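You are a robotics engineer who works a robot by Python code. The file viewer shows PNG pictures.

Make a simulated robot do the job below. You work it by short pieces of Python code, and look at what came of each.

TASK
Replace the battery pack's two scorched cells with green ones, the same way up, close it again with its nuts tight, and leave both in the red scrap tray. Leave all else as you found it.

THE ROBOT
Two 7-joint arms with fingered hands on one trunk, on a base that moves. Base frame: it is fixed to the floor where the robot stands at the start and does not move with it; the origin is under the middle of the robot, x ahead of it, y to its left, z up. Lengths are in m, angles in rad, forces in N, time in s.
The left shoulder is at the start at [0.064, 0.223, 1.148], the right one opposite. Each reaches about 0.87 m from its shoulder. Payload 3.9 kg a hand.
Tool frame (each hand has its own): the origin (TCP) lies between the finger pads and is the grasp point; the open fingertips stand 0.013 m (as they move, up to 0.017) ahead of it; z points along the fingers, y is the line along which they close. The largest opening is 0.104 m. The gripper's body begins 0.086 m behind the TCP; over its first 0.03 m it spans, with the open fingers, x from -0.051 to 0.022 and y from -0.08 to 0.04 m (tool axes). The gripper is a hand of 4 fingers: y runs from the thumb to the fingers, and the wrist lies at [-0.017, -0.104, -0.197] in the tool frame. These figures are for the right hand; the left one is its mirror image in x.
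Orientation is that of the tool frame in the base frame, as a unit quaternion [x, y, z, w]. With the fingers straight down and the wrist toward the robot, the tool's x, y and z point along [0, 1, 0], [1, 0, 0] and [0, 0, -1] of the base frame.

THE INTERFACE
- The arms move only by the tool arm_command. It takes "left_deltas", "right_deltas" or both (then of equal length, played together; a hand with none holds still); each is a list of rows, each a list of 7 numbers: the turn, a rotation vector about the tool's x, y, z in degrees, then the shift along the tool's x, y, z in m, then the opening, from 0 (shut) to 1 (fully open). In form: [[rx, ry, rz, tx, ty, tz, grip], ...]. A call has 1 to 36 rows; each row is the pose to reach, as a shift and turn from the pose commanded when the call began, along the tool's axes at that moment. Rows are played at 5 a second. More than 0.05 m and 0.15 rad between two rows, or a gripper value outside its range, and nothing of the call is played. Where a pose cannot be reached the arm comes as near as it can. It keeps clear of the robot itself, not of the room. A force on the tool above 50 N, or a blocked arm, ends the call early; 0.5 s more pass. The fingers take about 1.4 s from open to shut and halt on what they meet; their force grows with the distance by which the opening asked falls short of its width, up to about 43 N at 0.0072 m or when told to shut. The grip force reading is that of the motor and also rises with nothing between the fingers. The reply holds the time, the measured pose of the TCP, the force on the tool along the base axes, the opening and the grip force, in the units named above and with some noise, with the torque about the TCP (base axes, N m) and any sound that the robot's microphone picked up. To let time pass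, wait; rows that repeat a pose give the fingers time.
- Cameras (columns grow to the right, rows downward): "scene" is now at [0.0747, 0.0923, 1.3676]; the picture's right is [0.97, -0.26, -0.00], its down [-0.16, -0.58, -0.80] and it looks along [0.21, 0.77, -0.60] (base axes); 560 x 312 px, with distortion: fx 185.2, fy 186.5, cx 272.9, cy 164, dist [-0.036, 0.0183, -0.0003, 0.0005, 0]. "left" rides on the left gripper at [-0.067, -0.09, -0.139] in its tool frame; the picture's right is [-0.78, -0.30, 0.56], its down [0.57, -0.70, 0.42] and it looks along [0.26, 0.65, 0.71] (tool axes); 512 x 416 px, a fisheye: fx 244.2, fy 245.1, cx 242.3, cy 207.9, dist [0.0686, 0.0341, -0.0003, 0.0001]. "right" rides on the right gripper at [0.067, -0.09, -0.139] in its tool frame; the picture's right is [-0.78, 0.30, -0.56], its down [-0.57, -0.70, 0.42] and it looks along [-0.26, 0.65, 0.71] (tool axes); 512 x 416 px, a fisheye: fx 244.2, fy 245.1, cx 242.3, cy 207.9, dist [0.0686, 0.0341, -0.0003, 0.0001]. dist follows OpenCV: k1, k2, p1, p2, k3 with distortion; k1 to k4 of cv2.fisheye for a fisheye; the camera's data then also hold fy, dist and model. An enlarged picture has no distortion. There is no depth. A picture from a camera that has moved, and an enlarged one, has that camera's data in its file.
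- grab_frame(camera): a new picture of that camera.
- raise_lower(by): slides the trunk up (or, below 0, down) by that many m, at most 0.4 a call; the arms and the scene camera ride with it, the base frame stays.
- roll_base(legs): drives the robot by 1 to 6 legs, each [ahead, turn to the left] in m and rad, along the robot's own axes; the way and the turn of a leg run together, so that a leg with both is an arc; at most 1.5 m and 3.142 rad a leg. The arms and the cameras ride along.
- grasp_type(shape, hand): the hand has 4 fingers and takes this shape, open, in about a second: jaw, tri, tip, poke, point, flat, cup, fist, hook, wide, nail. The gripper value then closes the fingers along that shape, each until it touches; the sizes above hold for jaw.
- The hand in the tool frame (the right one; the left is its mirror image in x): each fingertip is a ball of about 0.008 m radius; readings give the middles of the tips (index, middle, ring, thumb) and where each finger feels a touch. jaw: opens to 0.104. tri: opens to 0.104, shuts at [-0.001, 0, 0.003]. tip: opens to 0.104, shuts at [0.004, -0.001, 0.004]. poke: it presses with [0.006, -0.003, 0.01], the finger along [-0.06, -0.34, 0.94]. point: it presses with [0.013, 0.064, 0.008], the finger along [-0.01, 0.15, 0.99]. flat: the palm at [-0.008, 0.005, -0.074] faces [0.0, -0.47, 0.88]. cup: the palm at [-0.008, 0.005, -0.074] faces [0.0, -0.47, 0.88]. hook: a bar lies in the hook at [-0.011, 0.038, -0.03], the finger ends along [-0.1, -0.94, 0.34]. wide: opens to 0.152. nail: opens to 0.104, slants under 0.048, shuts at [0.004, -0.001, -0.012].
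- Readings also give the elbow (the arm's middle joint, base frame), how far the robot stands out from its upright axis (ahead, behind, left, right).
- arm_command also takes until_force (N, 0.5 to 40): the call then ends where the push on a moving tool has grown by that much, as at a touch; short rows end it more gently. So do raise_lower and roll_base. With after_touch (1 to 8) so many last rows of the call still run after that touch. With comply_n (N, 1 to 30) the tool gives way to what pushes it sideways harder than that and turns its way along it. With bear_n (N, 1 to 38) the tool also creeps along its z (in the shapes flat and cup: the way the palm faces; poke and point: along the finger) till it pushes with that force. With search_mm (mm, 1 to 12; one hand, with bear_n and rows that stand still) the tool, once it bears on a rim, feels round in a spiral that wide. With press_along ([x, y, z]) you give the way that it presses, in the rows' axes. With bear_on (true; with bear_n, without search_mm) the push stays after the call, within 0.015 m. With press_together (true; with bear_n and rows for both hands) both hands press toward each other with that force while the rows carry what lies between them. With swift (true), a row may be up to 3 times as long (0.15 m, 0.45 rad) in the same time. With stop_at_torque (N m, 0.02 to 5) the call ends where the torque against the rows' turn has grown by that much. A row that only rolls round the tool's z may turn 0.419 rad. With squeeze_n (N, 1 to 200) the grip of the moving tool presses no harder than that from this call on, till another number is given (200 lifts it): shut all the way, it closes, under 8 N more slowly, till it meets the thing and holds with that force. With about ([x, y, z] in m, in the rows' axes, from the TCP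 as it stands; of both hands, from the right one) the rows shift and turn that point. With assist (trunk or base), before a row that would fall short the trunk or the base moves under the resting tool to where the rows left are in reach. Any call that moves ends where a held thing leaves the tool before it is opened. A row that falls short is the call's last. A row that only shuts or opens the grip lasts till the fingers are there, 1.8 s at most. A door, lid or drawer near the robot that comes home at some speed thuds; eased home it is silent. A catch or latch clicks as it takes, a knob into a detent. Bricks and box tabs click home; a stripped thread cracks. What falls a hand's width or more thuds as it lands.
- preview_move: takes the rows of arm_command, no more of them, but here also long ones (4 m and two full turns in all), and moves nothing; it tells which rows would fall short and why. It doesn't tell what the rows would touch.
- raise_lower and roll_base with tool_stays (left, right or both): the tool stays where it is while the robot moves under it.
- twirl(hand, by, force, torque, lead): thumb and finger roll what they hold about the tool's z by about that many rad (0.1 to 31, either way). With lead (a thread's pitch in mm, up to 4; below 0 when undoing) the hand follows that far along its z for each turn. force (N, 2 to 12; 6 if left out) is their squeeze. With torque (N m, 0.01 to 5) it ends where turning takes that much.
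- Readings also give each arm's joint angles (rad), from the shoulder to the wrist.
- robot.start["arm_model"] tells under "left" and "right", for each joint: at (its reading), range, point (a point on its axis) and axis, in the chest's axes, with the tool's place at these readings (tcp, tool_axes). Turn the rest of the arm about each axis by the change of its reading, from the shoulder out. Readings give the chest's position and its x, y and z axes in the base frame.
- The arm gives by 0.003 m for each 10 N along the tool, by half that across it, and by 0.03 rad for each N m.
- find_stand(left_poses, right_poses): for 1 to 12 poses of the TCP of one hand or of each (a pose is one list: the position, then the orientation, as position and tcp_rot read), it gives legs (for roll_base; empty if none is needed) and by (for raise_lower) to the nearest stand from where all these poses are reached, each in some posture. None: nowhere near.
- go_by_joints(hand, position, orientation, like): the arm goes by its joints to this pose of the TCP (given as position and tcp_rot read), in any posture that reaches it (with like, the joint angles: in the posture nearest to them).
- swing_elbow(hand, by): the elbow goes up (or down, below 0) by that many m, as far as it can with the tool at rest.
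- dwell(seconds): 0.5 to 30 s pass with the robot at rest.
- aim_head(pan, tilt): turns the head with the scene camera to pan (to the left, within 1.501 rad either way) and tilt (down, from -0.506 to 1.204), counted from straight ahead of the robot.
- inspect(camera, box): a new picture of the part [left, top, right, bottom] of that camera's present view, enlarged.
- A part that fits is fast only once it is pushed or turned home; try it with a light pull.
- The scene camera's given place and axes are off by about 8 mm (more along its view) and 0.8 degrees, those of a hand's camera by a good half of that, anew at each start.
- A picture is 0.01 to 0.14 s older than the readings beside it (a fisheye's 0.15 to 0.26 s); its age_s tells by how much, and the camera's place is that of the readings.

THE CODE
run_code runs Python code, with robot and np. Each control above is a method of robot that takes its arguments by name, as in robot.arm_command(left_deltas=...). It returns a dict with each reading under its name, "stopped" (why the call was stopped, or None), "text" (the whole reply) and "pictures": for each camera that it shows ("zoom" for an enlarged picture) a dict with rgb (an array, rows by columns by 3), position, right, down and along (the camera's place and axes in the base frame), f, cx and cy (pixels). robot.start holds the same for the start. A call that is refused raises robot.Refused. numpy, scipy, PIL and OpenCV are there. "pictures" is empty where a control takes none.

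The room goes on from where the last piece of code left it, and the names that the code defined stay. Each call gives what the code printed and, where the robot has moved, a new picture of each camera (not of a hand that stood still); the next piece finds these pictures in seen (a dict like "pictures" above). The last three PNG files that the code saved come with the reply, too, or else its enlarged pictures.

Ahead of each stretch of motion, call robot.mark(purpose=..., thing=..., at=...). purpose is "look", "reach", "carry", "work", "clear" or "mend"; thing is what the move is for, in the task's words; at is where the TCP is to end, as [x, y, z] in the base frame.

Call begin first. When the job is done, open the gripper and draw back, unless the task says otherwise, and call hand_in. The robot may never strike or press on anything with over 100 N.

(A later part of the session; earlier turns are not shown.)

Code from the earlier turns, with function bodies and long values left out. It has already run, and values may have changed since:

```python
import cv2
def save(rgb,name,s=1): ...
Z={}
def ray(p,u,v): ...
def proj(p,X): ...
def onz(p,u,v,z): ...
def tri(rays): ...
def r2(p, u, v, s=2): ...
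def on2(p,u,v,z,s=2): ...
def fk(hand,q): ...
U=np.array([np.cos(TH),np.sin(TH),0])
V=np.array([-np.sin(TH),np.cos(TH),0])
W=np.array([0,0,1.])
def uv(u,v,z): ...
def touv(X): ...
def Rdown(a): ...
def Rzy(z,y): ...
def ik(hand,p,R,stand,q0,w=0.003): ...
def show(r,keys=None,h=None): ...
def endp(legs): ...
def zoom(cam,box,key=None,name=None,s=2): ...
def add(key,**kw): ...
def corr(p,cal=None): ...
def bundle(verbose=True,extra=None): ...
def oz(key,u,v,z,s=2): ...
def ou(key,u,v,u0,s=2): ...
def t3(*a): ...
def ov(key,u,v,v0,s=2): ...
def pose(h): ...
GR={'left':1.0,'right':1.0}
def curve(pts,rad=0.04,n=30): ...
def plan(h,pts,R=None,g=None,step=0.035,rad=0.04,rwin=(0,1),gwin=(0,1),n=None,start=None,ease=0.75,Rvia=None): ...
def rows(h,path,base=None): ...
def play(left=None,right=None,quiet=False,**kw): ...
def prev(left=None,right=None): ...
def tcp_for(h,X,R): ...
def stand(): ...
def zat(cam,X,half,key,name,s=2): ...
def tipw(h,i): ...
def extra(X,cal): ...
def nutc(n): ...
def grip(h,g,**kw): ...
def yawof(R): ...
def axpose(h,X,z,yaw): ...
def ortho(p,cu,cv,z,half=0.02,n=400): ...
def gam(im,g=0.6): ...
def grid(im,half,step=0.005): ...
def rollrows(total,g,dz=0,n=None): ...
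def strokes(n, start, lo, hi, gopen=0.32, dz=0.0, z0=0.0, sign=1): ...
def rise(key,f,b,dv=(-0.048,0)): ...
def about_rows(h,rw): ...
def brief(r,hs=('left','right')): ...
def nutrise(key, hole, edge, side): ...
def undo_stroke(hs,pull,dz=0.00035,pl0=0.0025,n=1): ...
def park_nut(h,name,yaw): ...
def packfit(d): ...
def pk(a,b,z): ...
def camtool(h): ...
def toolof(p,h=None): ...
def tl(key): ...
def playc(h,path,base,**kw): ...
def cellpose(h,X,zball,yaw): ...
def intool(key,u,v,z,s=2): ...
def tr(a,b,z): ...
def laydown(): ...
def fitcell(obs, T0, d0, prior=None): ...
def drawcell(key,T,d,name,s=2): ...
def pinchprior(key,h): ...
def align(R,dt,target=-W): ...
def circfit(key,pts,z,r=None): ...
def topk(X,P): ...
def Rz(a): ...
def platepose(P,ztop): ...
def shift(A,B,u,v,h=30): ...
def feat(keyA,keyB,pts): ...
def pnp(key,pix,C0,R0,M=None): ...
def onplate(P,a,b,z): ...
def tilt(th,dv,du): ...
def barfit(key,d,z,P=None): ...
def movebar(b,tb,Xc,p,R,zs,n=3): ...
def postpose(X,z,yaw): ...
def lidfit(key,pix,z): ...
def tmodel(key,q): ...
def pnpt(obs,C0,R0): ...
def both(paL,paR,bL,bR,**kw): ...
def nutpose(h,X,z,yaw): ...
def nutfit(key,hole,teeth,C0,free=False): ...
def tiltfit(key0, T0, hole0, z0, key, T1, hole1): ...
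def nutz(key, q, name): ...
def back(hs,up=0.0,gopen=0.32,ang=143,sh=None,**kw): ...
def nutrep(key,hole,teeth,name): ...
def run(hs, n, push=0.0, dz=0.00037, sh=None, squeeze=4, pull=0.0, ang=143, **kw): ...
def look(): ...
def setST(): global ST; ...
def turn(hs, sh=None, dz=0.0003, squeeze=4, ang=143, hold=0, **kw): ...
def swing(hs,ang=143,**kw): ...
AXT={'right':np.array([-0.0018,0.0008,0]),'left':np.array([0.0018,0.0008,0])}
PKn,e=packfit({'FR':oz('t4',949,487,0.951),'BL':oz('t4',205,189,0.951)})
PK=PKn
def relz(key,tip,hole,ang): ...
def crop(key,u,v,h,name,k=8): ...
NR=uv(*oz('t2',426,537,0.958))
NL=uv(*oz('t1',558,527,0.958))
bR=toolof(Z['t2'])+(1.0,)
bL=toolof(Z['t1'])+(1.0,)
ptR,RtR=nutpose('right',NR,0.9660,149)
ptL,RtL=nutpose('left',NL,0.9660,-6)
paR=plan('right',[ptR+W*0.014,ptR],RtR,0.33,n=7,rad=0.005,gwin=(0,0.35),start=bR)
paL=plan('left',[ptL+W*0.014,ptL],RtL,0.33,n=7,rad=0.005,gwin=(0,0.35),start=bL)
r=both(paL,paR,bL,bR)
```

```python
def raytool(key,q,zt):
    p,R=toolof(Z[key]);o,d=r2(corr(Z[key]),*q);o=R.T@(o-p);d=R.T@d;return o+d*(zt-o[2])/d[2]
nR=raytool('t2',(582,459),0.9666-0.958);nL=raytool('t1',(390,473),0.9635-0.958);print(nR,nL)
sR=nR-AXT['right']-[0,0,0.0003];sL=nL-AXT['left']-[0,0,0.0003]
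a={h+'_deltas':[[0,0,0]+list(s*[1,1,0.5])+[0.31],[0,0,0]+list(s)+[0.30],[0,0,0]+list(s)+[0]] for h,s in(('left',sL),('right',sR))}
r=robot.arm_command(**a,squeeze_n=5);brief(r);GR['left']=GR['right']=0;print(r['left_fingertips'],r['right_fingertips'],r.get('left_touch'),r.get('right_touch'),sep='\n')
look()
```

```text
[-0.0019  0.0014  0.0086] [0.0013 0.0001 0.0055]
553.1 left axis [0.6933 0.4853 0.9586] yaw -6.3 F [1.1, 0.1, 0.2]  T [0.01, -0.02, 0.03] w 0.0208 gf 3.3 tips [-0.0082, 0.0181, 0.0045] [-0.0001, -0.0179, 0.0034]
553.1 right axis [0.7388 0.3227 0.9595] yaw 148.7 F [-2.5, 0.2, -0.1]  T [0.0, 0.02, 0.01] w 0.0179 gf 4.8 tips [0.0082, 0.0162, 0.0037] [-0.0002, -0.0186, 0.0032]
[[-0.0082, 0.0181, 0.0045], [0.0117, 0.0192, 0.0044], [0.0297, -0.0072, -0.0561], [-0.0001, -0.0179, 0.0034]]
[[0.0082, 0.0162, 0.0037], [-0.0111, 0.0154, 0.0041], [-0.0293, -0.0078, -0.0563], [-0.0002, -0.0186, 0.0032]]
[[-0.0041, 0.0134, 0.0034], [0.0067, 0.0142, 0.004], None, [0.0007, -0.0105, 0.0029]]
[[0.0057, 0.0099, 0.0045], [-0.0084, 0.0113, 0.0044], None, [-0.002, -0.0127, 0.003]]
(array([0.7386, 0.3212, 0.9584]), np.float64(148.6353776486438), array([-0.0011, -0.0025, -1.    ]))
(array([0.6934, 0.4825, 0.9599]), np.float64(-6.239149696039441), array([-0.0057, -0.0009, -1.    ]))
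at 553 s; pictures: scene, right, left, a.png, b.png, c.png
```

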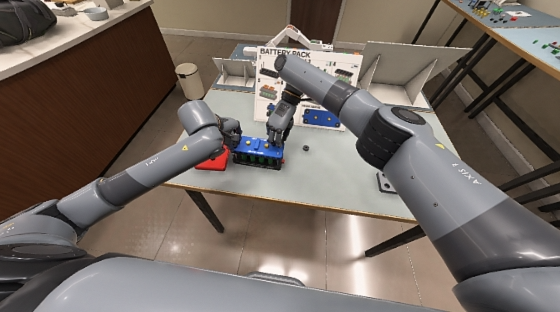

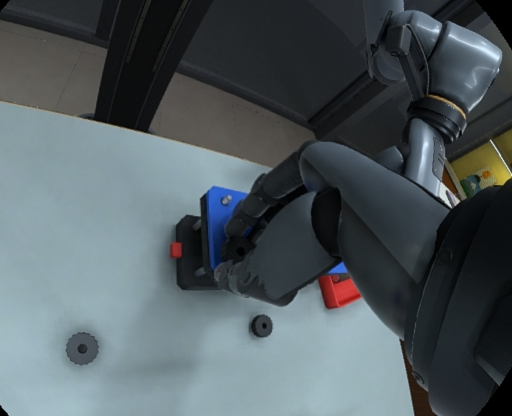

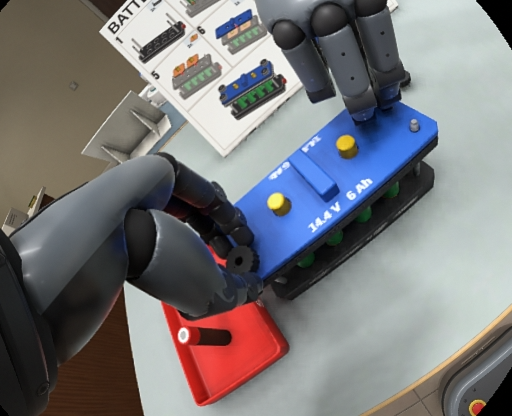

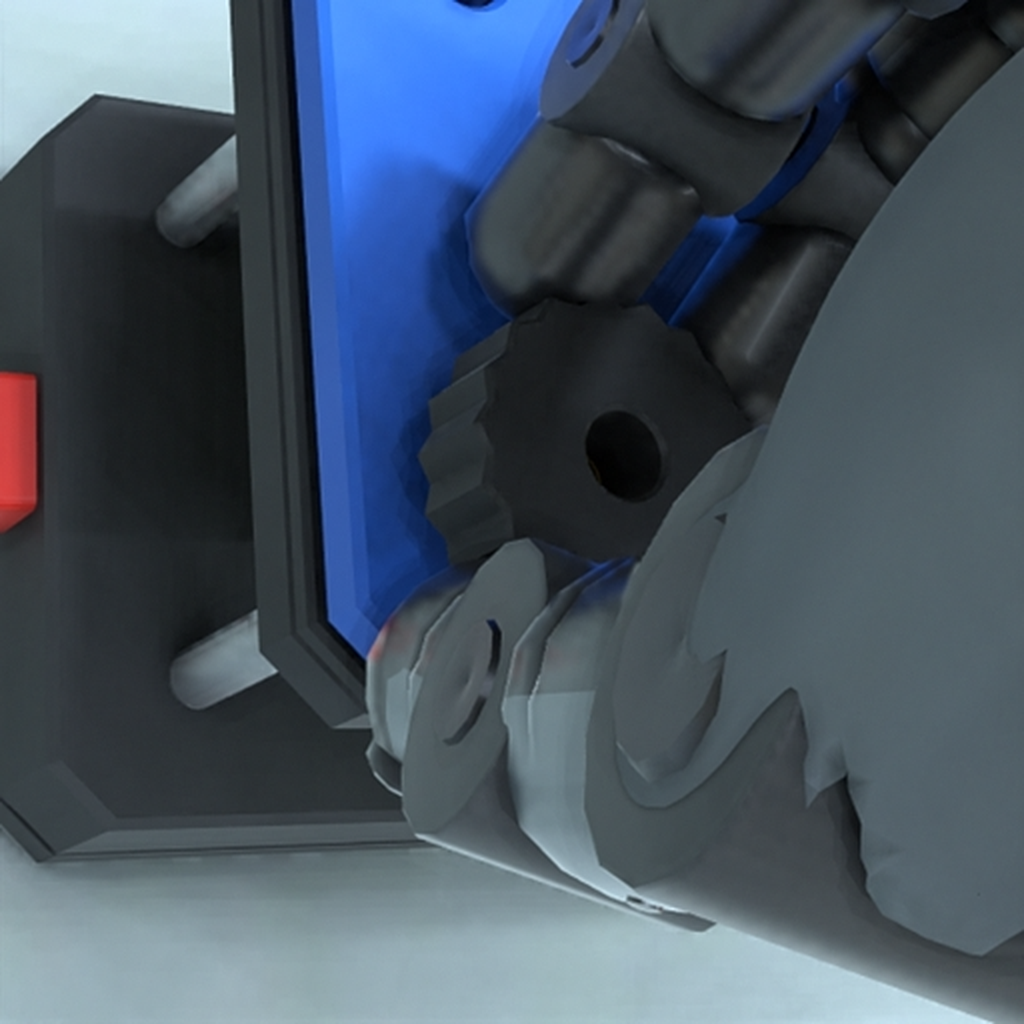

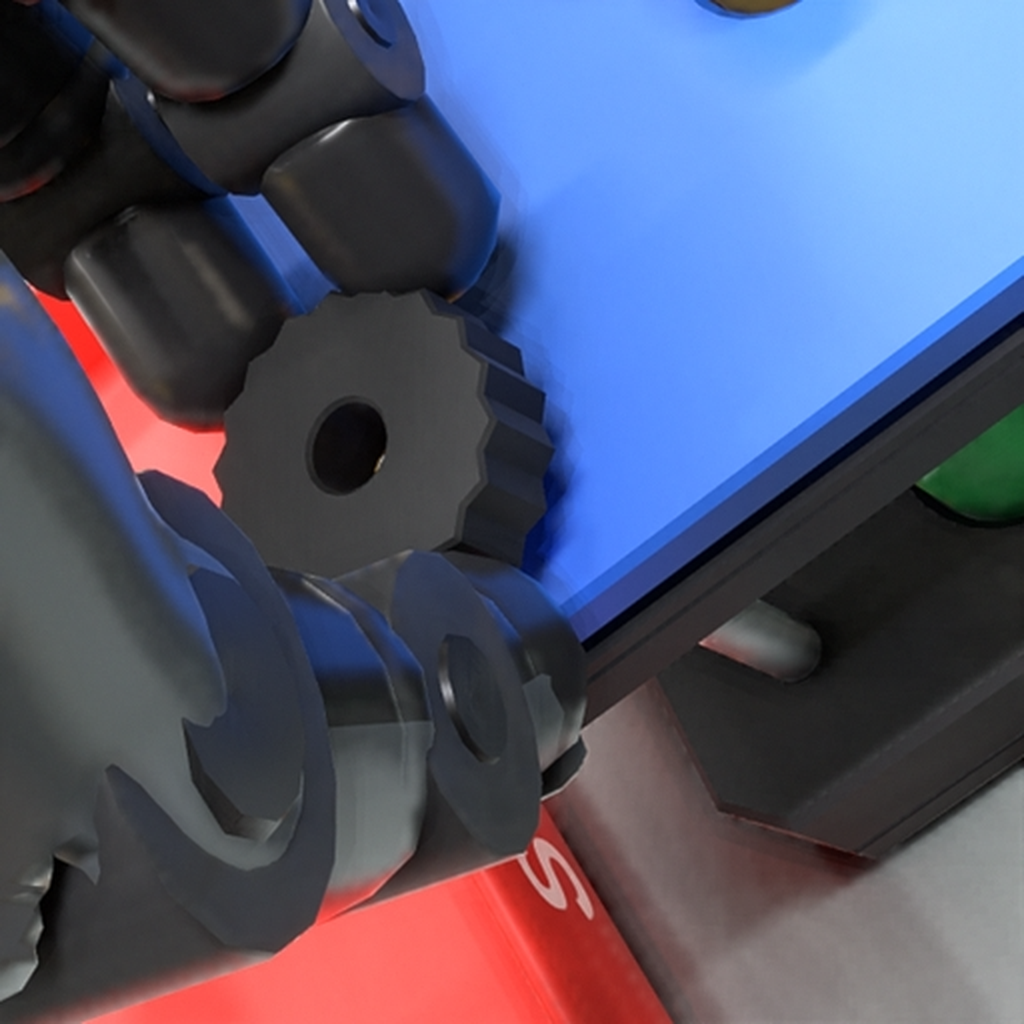

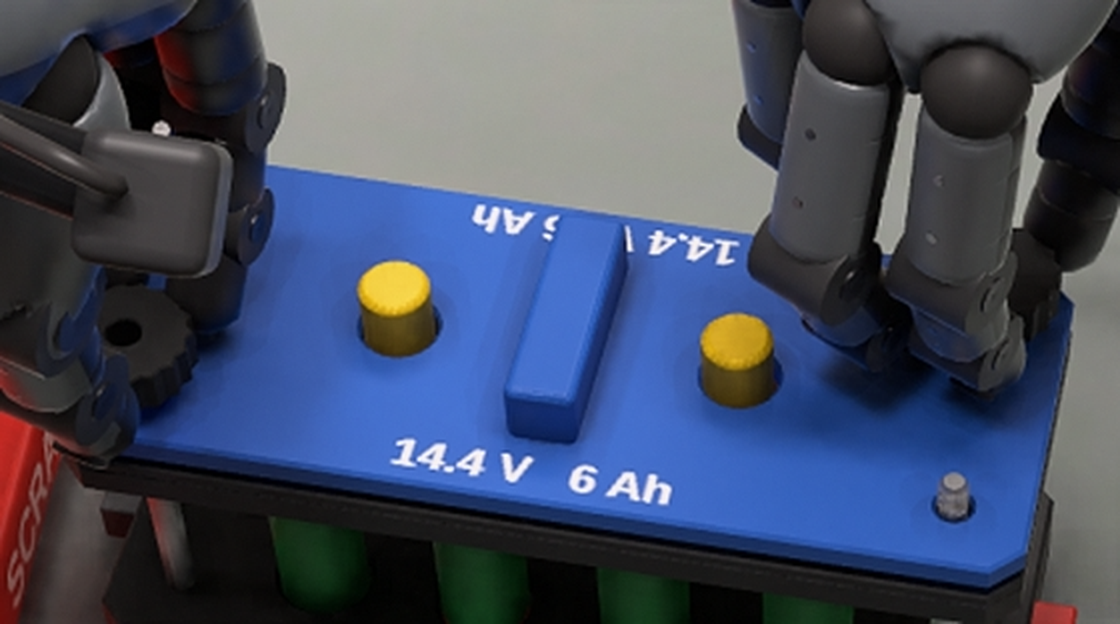

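```python
print(raytool('t2',(626,456),0.001),raytool('t1',(347,445),0.0012))
AXT={'right':np.array([-0.0018,0.0003,0]),'left':np.array([0.0015,0.0013,0])}
PK0=PK.copy();PK1=np.array([0.685,0.386,0.4])
def pkp(P,a,b,z=0):
    c,s=np.cos(np.radians(P[2])),np.sin(np.radians(P[2]));return uv(P[0]+a*c-b*s,P[1]+a*s+b*c,z)
a={}
for h,ab in(('left',(-0.024,0.08)),('right',(0.024,-0.08))):
    p,R=pose(h);rw=[]
    for s in np.linspace(0,1,8)[1:]:
        e=0.3*s+0.7*(3*s*s-2*s**3);P=PK0+(PK1-PK0)*e
        rw.append([0,0,0]+list(R.T@(pkp(P,*ab)-pkp(PK0,*ab)))+[0])
    a[h+'_deltas']=[[float(x) for x in q] for q in rw]
robot.mark(purpose='mend',thing='battery pack',at=list(pkp(PK1,0.024,-0.08,0.9585)))
r=robot.arm_command(**a,squeeze_n=5);brief(r);print(r.get('left_touch'),r.get('right_touch'),sep='\n')
PK=PK1;setST();look()
```

```text
[-0.0018 -0.0011  0.001 ] [0.0018 0.0015 0.0012]
554.8 left axis [0.6628 0.4674 0.9593] yaw -6.2 F [0.6, 3.6, 0.3]  T [0.01, -0.03, 0.03] w 0.0209 gf 5.2 tips [-0.0083, 0.0172, 0.0032] [0.0011, -0.0164, 0.0019]
554.8 right axis [0.7135 0.308  0.9604] yaw 148.7 F [2.6, 3.3, 2.7]  T [0.05, 0.0, 0.01] w 0.0167 gf 4.7 tips [0.0075, 0.0123, 0.0022] [-0.001, -0.0188, 0.0028]
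[[-0.0036, 0.0105, 0.0039], [0.0098, 0.0129, 0.004], None, [0.0016, -0.01, 0.0022]]
[None, [-0.0103, 0.0119, 0.0043], None, [-0.0022, -0.0121, 0.0026]]
(array([0.7121, 0.3063, 0.9604]), np.float64(148.6655282418796), array([ 0.0038,  0.0002, -1.    ]))
(array([0.6606, 0.467 , 0.9612]), np.float64(-6.093861490944841), array([-0.0025,  0.0022, -1.    ]))
at 555 s; pictures: scene, right, left, a.png, b.png, c.png
```

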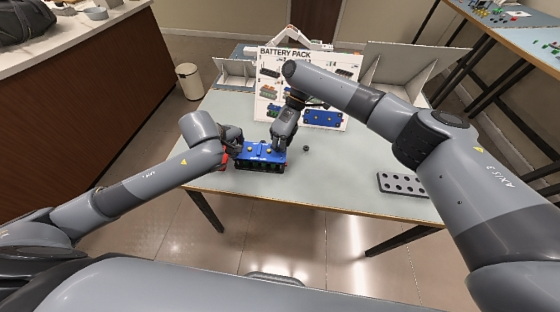

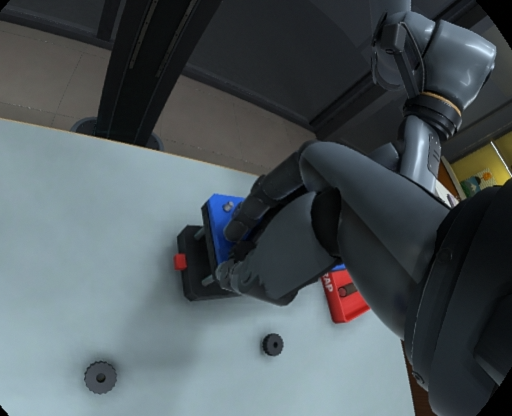

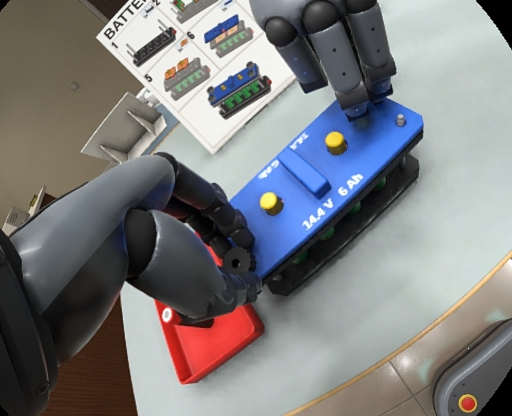

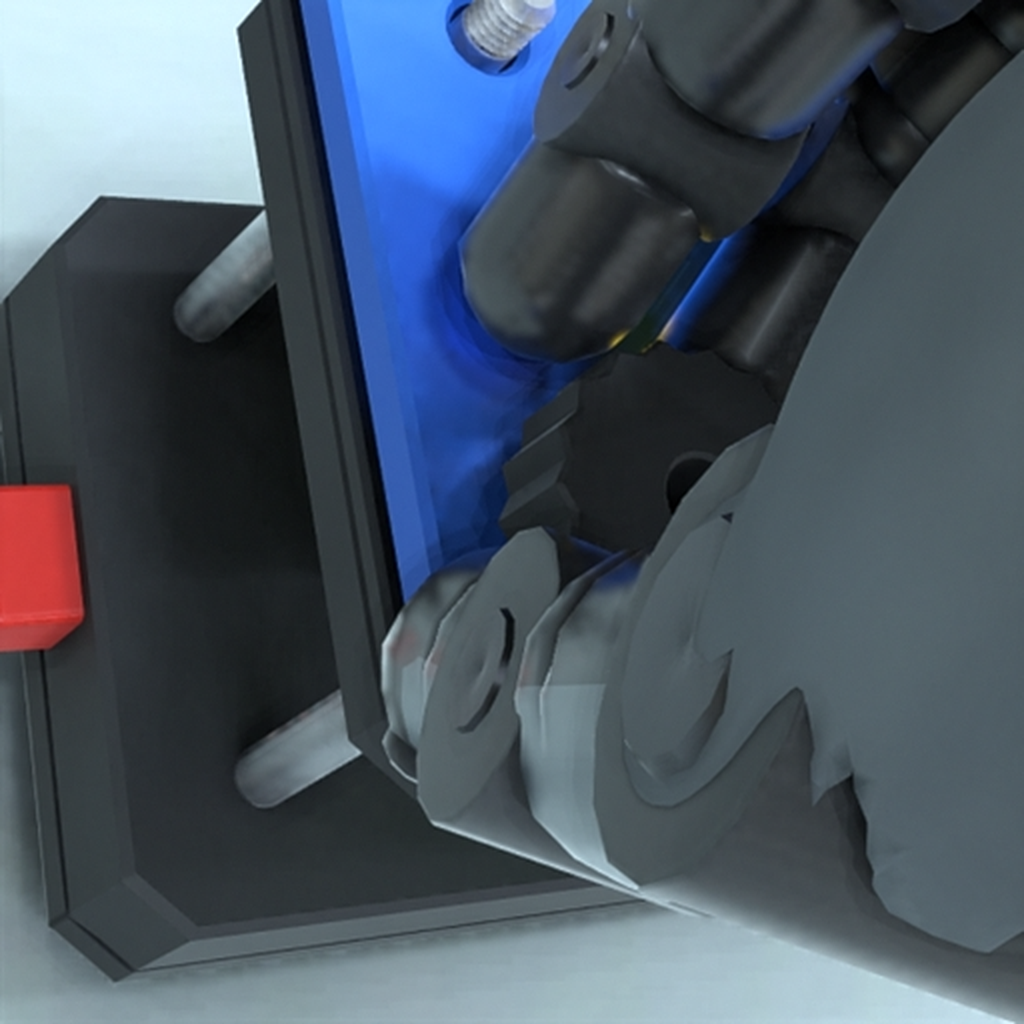

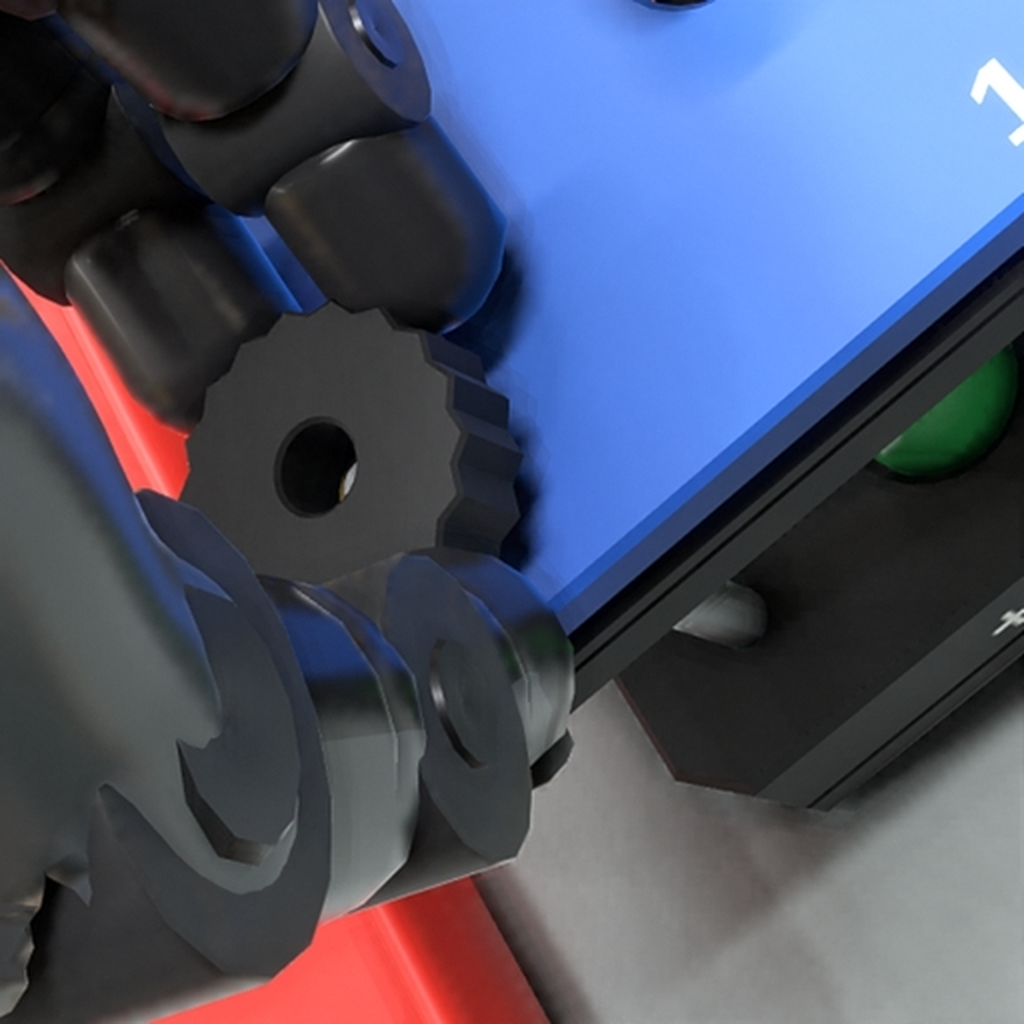

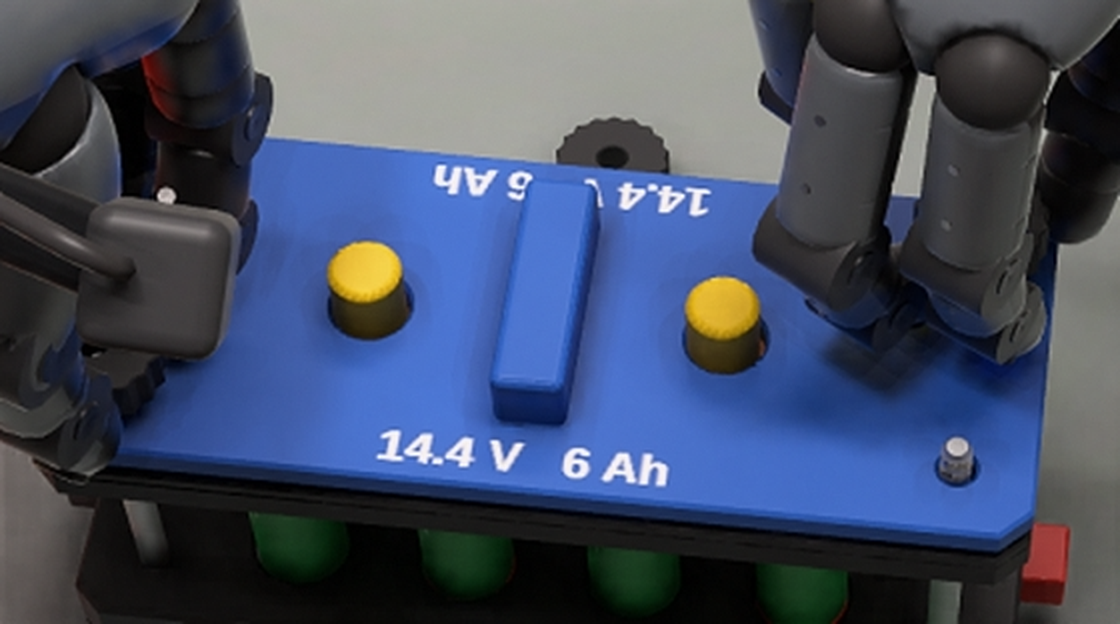

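```python
print('feet R',oz('t2',200,320,0.878),oz('t2',260,783,0.878),'nut R',oz('t2',706,497,0.960))
print('foot L',oz('t1',737,615,0.878),'nut L',oz('t1',316,467,0.958))
print('scene tip FR',oz('t4',957,446,0.951),'foot FL',oz('t4',151,556,0.878),'posts',oz('t4',365,270,0.9548),oz('t4',722,306,0.9548))
print(raytool('t2',(706,497),0.0),raytool('t1',(316,467),0.002))
zat('scene',pk(0,0,0.91),36,'t6','a.png');zoom('left',[235,85,455,305],'t3','b.png');zoom('right',[160,180,290,310],'t5','c.png');
```

```text
feet R [0.6752 0.313  0.878 ] [0.7235 0.3162 0.878 ] nut R [0.7171 0.3137 0.96  ]
foot L [0.6718 0.4736 0.878 ] nut L [0.6639 0.4726 0.958 ]
scene tip FR [0.6698 0.3106 0.951 ] foot FL [0.6709 0.4725 0.878 ] posts [0.6898 0.4256 0.9548] [0.6924 0.358  0.9548]
[-0.0087 -0.0007  0.    ] [0.0052 0.002  0.002 ]
at 555 s; pictures: a.png, b.png, c.png
```

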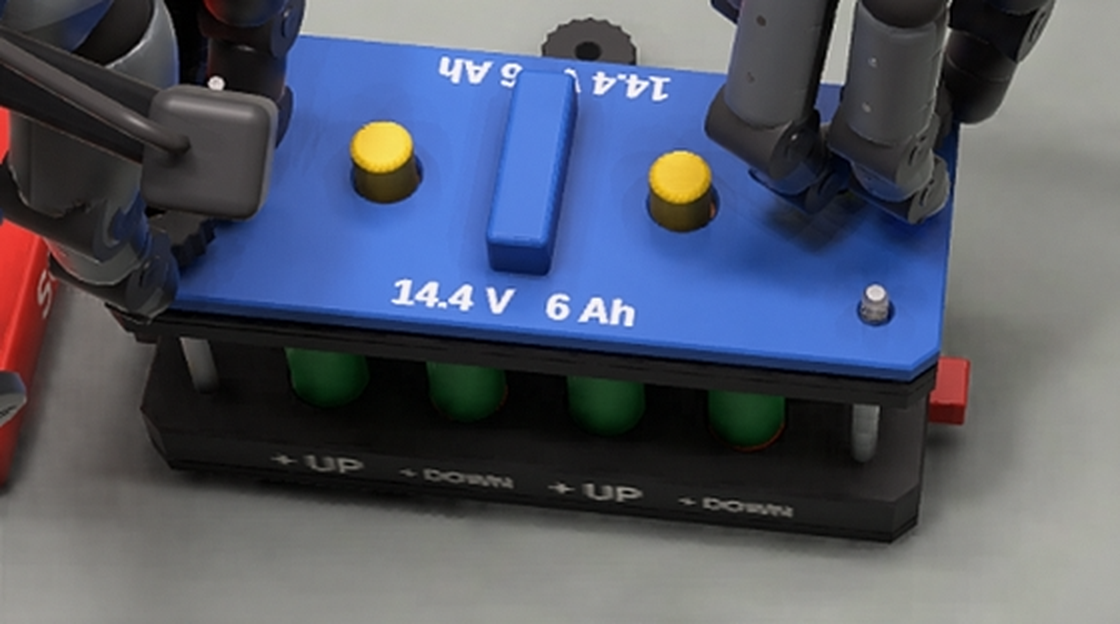

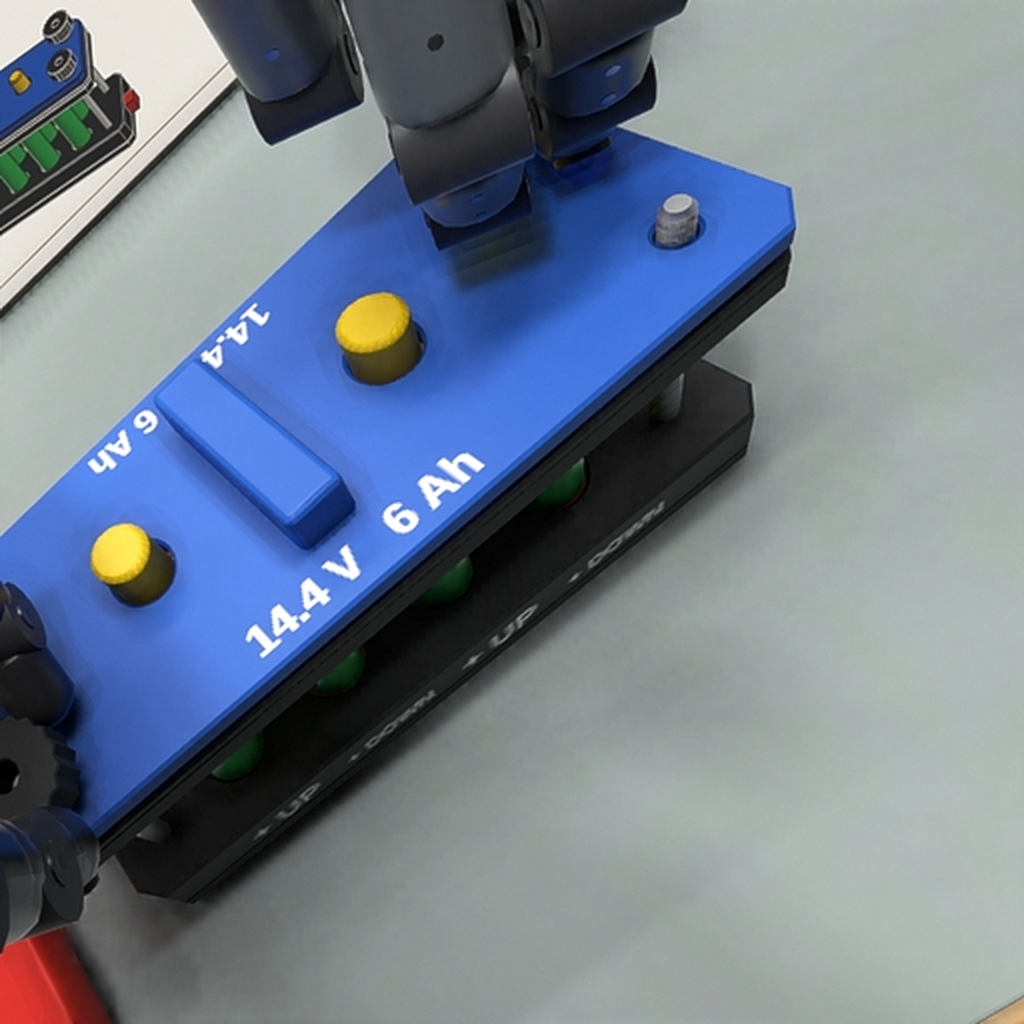

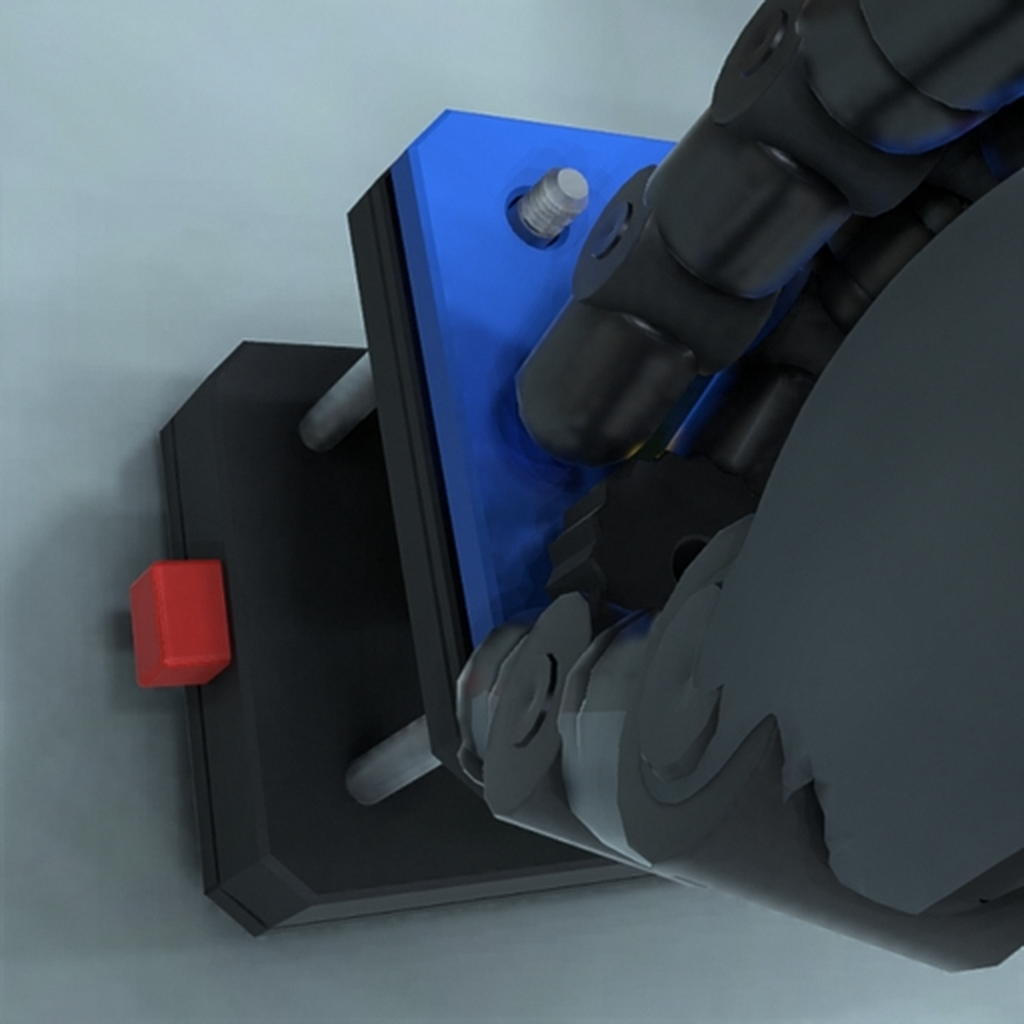

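```python
a={}
for h,d in(('left',uv(0.0098,0.0062,-0.001)),('right',uv(0.0105,0.007,-0.0015))):
    p,R=pose(h);a[h+'_deltas']=[[0,0,0]+[float(x) for x in R.T@d*e]+[0] for e in(0.1,0.27,0.48,0.69,0.87,1.0)]
r=robot.arm_command(**a,squeeze_n=5);brief(r);print(r.get('left_touch'),r.get('right_touch'),sep='\n')
PK=np.array([0.698,0.394,1.4]);setST();look()
```

```text
556.4 left axis [0.6689 0.4716 0.958 ] yaw -6.5 F [-1.5, -3.3, 0.5]  T [-0.04, 0.02, -0.05] w 0.0205 gf 5.0 tips [-0.007, 0.016, 0.0039] [-0.0008, -0.0166, 0.0017]
556.4 right axis [0.7213 0.3108 0.9566] yaw 148.8 F [-0.9, -4.3, 0.8]  T [0.02, 0.01, -0.01] w 0.0163 gf 5.4 tips [0.0075, 0.0123, 0.0022] [0.0008, -0.0193, 0.0026]
[[-0.0047, 0.0116, 0.0046], [0.0096, 0.0126, 0.0039], None, [-0.0003, -0.0112, 0.0022]]
[[0.0037, 0.0058, 0.0027], [-0.0098, 0.0097, 0.0059], None, [-0.0006, -0.0129, 0.0025]]
(array([0.7195, 0.3104, 0.9567]), np.float64(148.66860647229967), array([-0.0022, -0.0024, -1.    ]))
(array([0.6671, 0.4699, 0.9596]), np.float64(-6.174192987839922), array([-0.0043,  0.001 , -1.    ]))
at 556 s; pictures: scene, right, left, a.png, b.png, c.png
```

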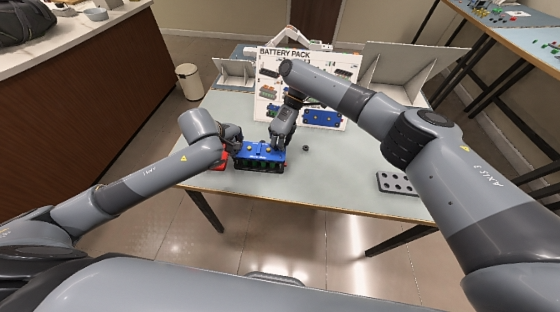

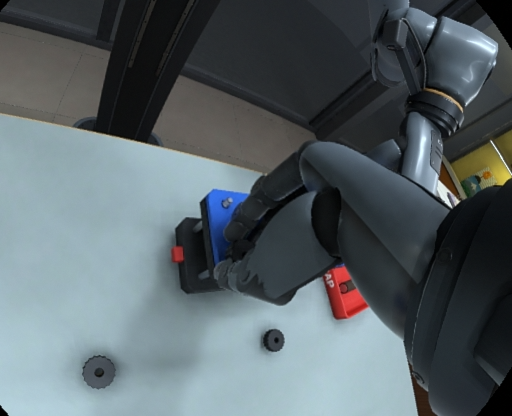

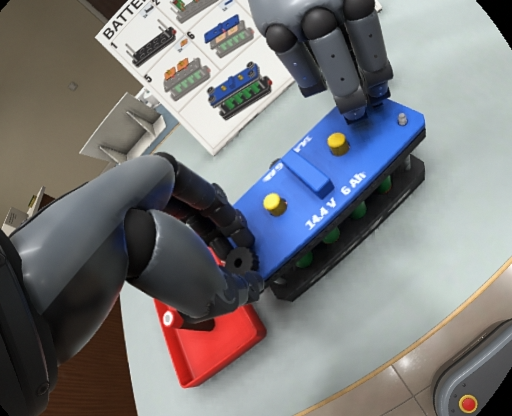

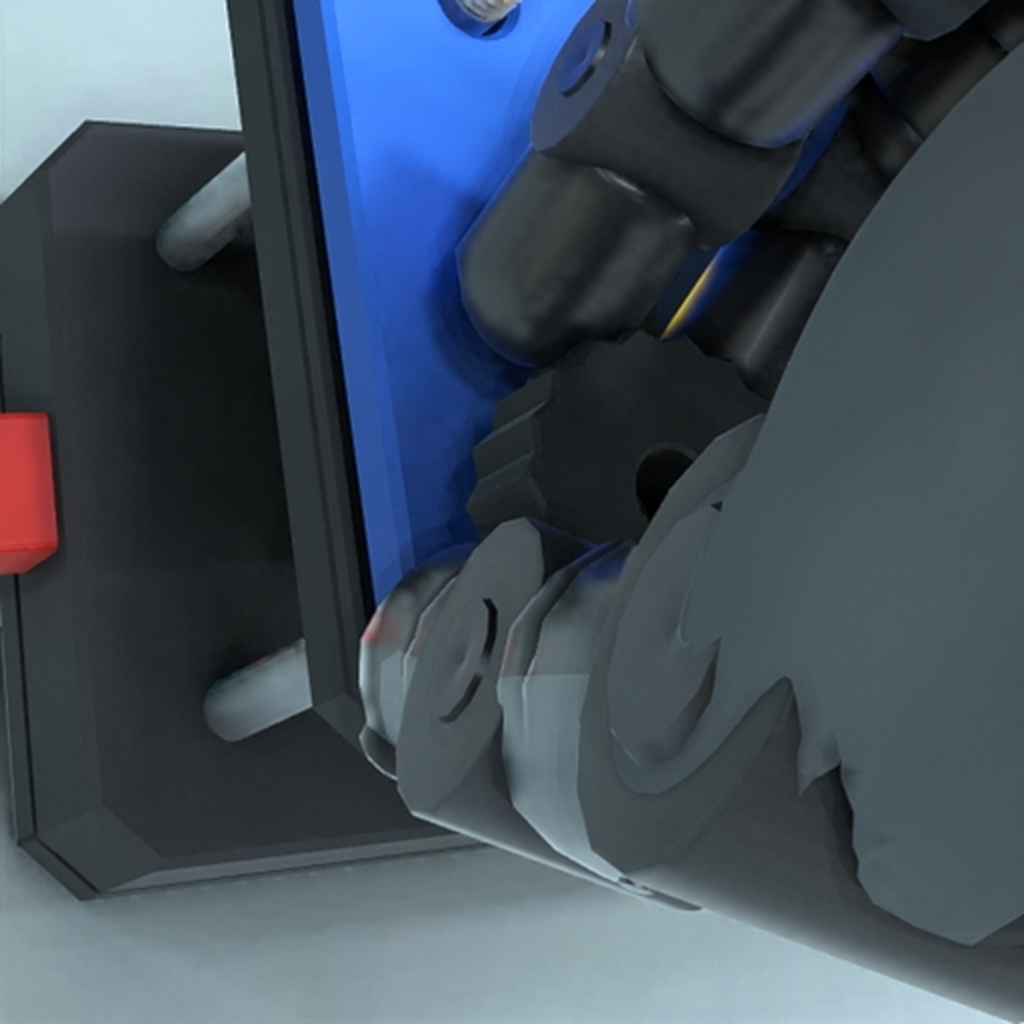

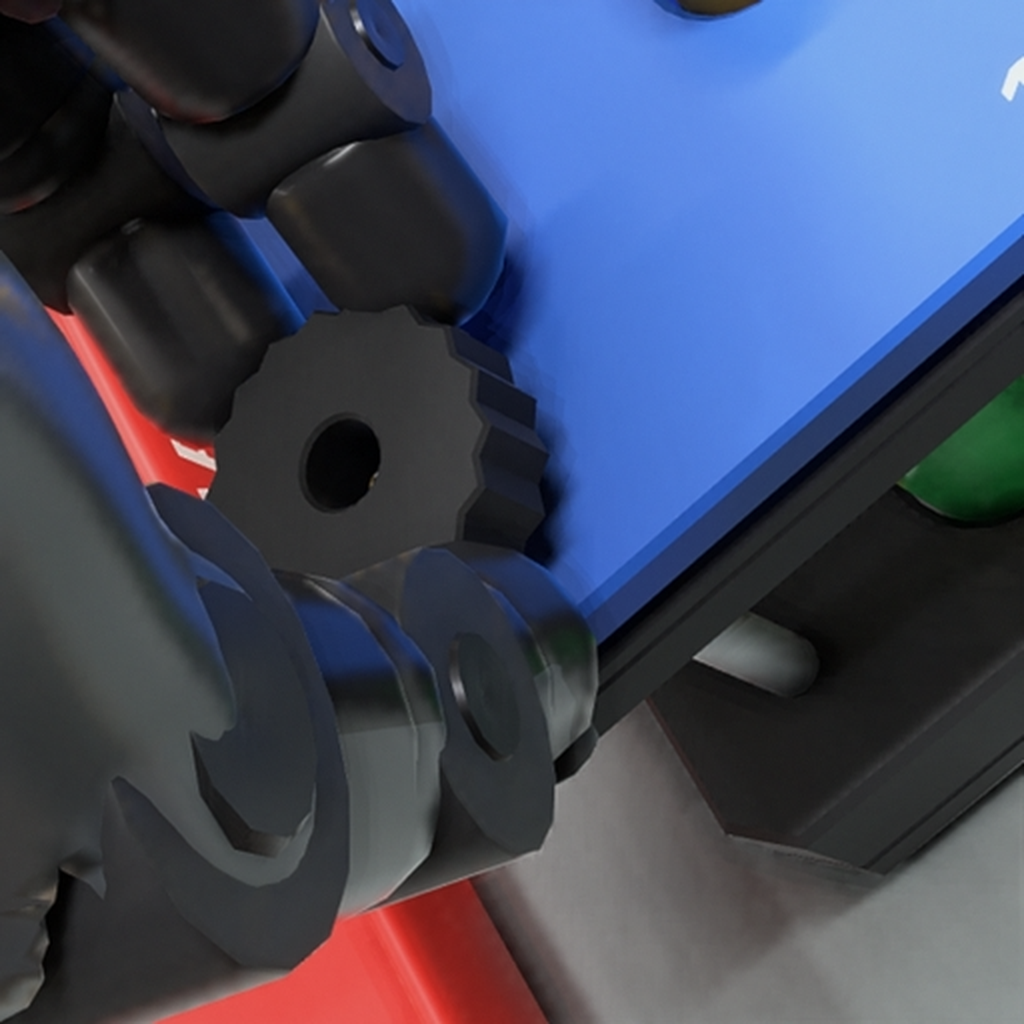

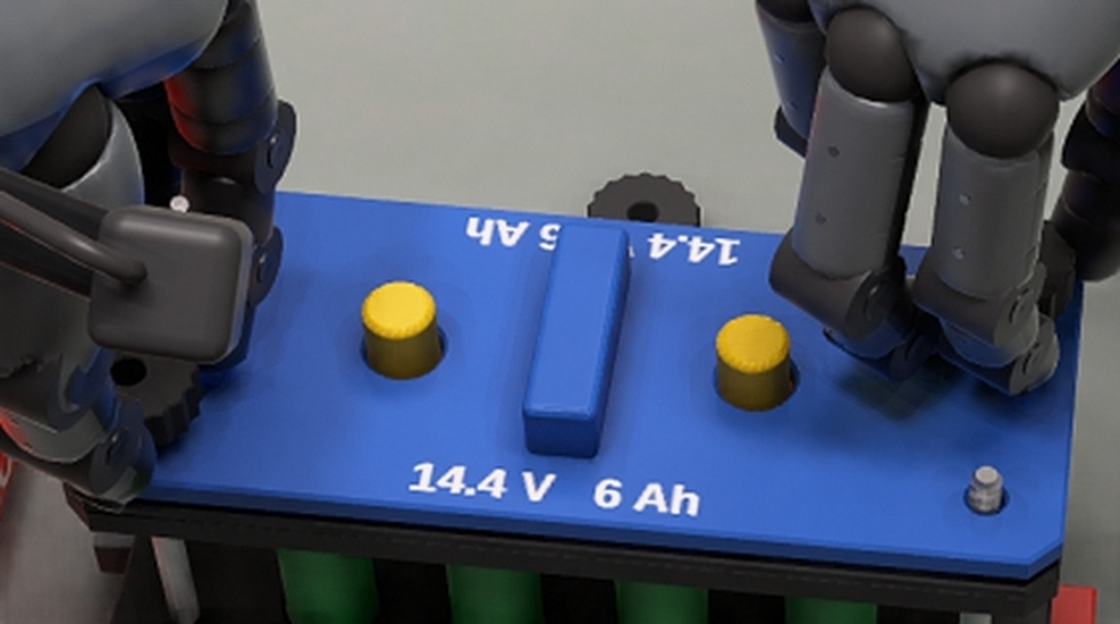

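```python
r=robot.arm_command(left_deltas=[[0,0,0,0,0,-0.0003,0.31]],right_deltas=[[0,0,0,0,0,-0.0006,0.31]]);brief(r);GR['left']=GR['right']=0.31
print(r.get('left_touch'),r.get('right_touch'));look()
```

```text
558.4 left axis [0.6695 0.4725 0.9586] yaw -6.3 F [-0.3, -0.2, 0.0]  T [-0.02, -0.05, 0.01] w 0.0321 gf 0.0 tips [-0.0085, 0.0234, 0.0044] [-0.0001, -0.0246, 0.0032]
558.4 right axis [0.7206 0.3126 0.9576] yaw 149.0 F [-0.2, -0.1, -0.2]  T [0.01, -0.02, -0.04] w 0.0304 gf 0.1 tips [0.0089, 0.0238, 0.0043] [0.0002, -0.0249, 0.0028]
None None
(array([0.7199, 0.3111, 0.9569]), np.float64(148.7121466721947), array([ 0.0007, -0.0027, -1.    ]))
(array([0.6688, 0.4714, 0.9597]), np.float64(-6.105365005330053), array([-0.005, -0.001, -1.   ]))
at 558 s; pictures: scene, right, left, a.png, b.png, c.png
```

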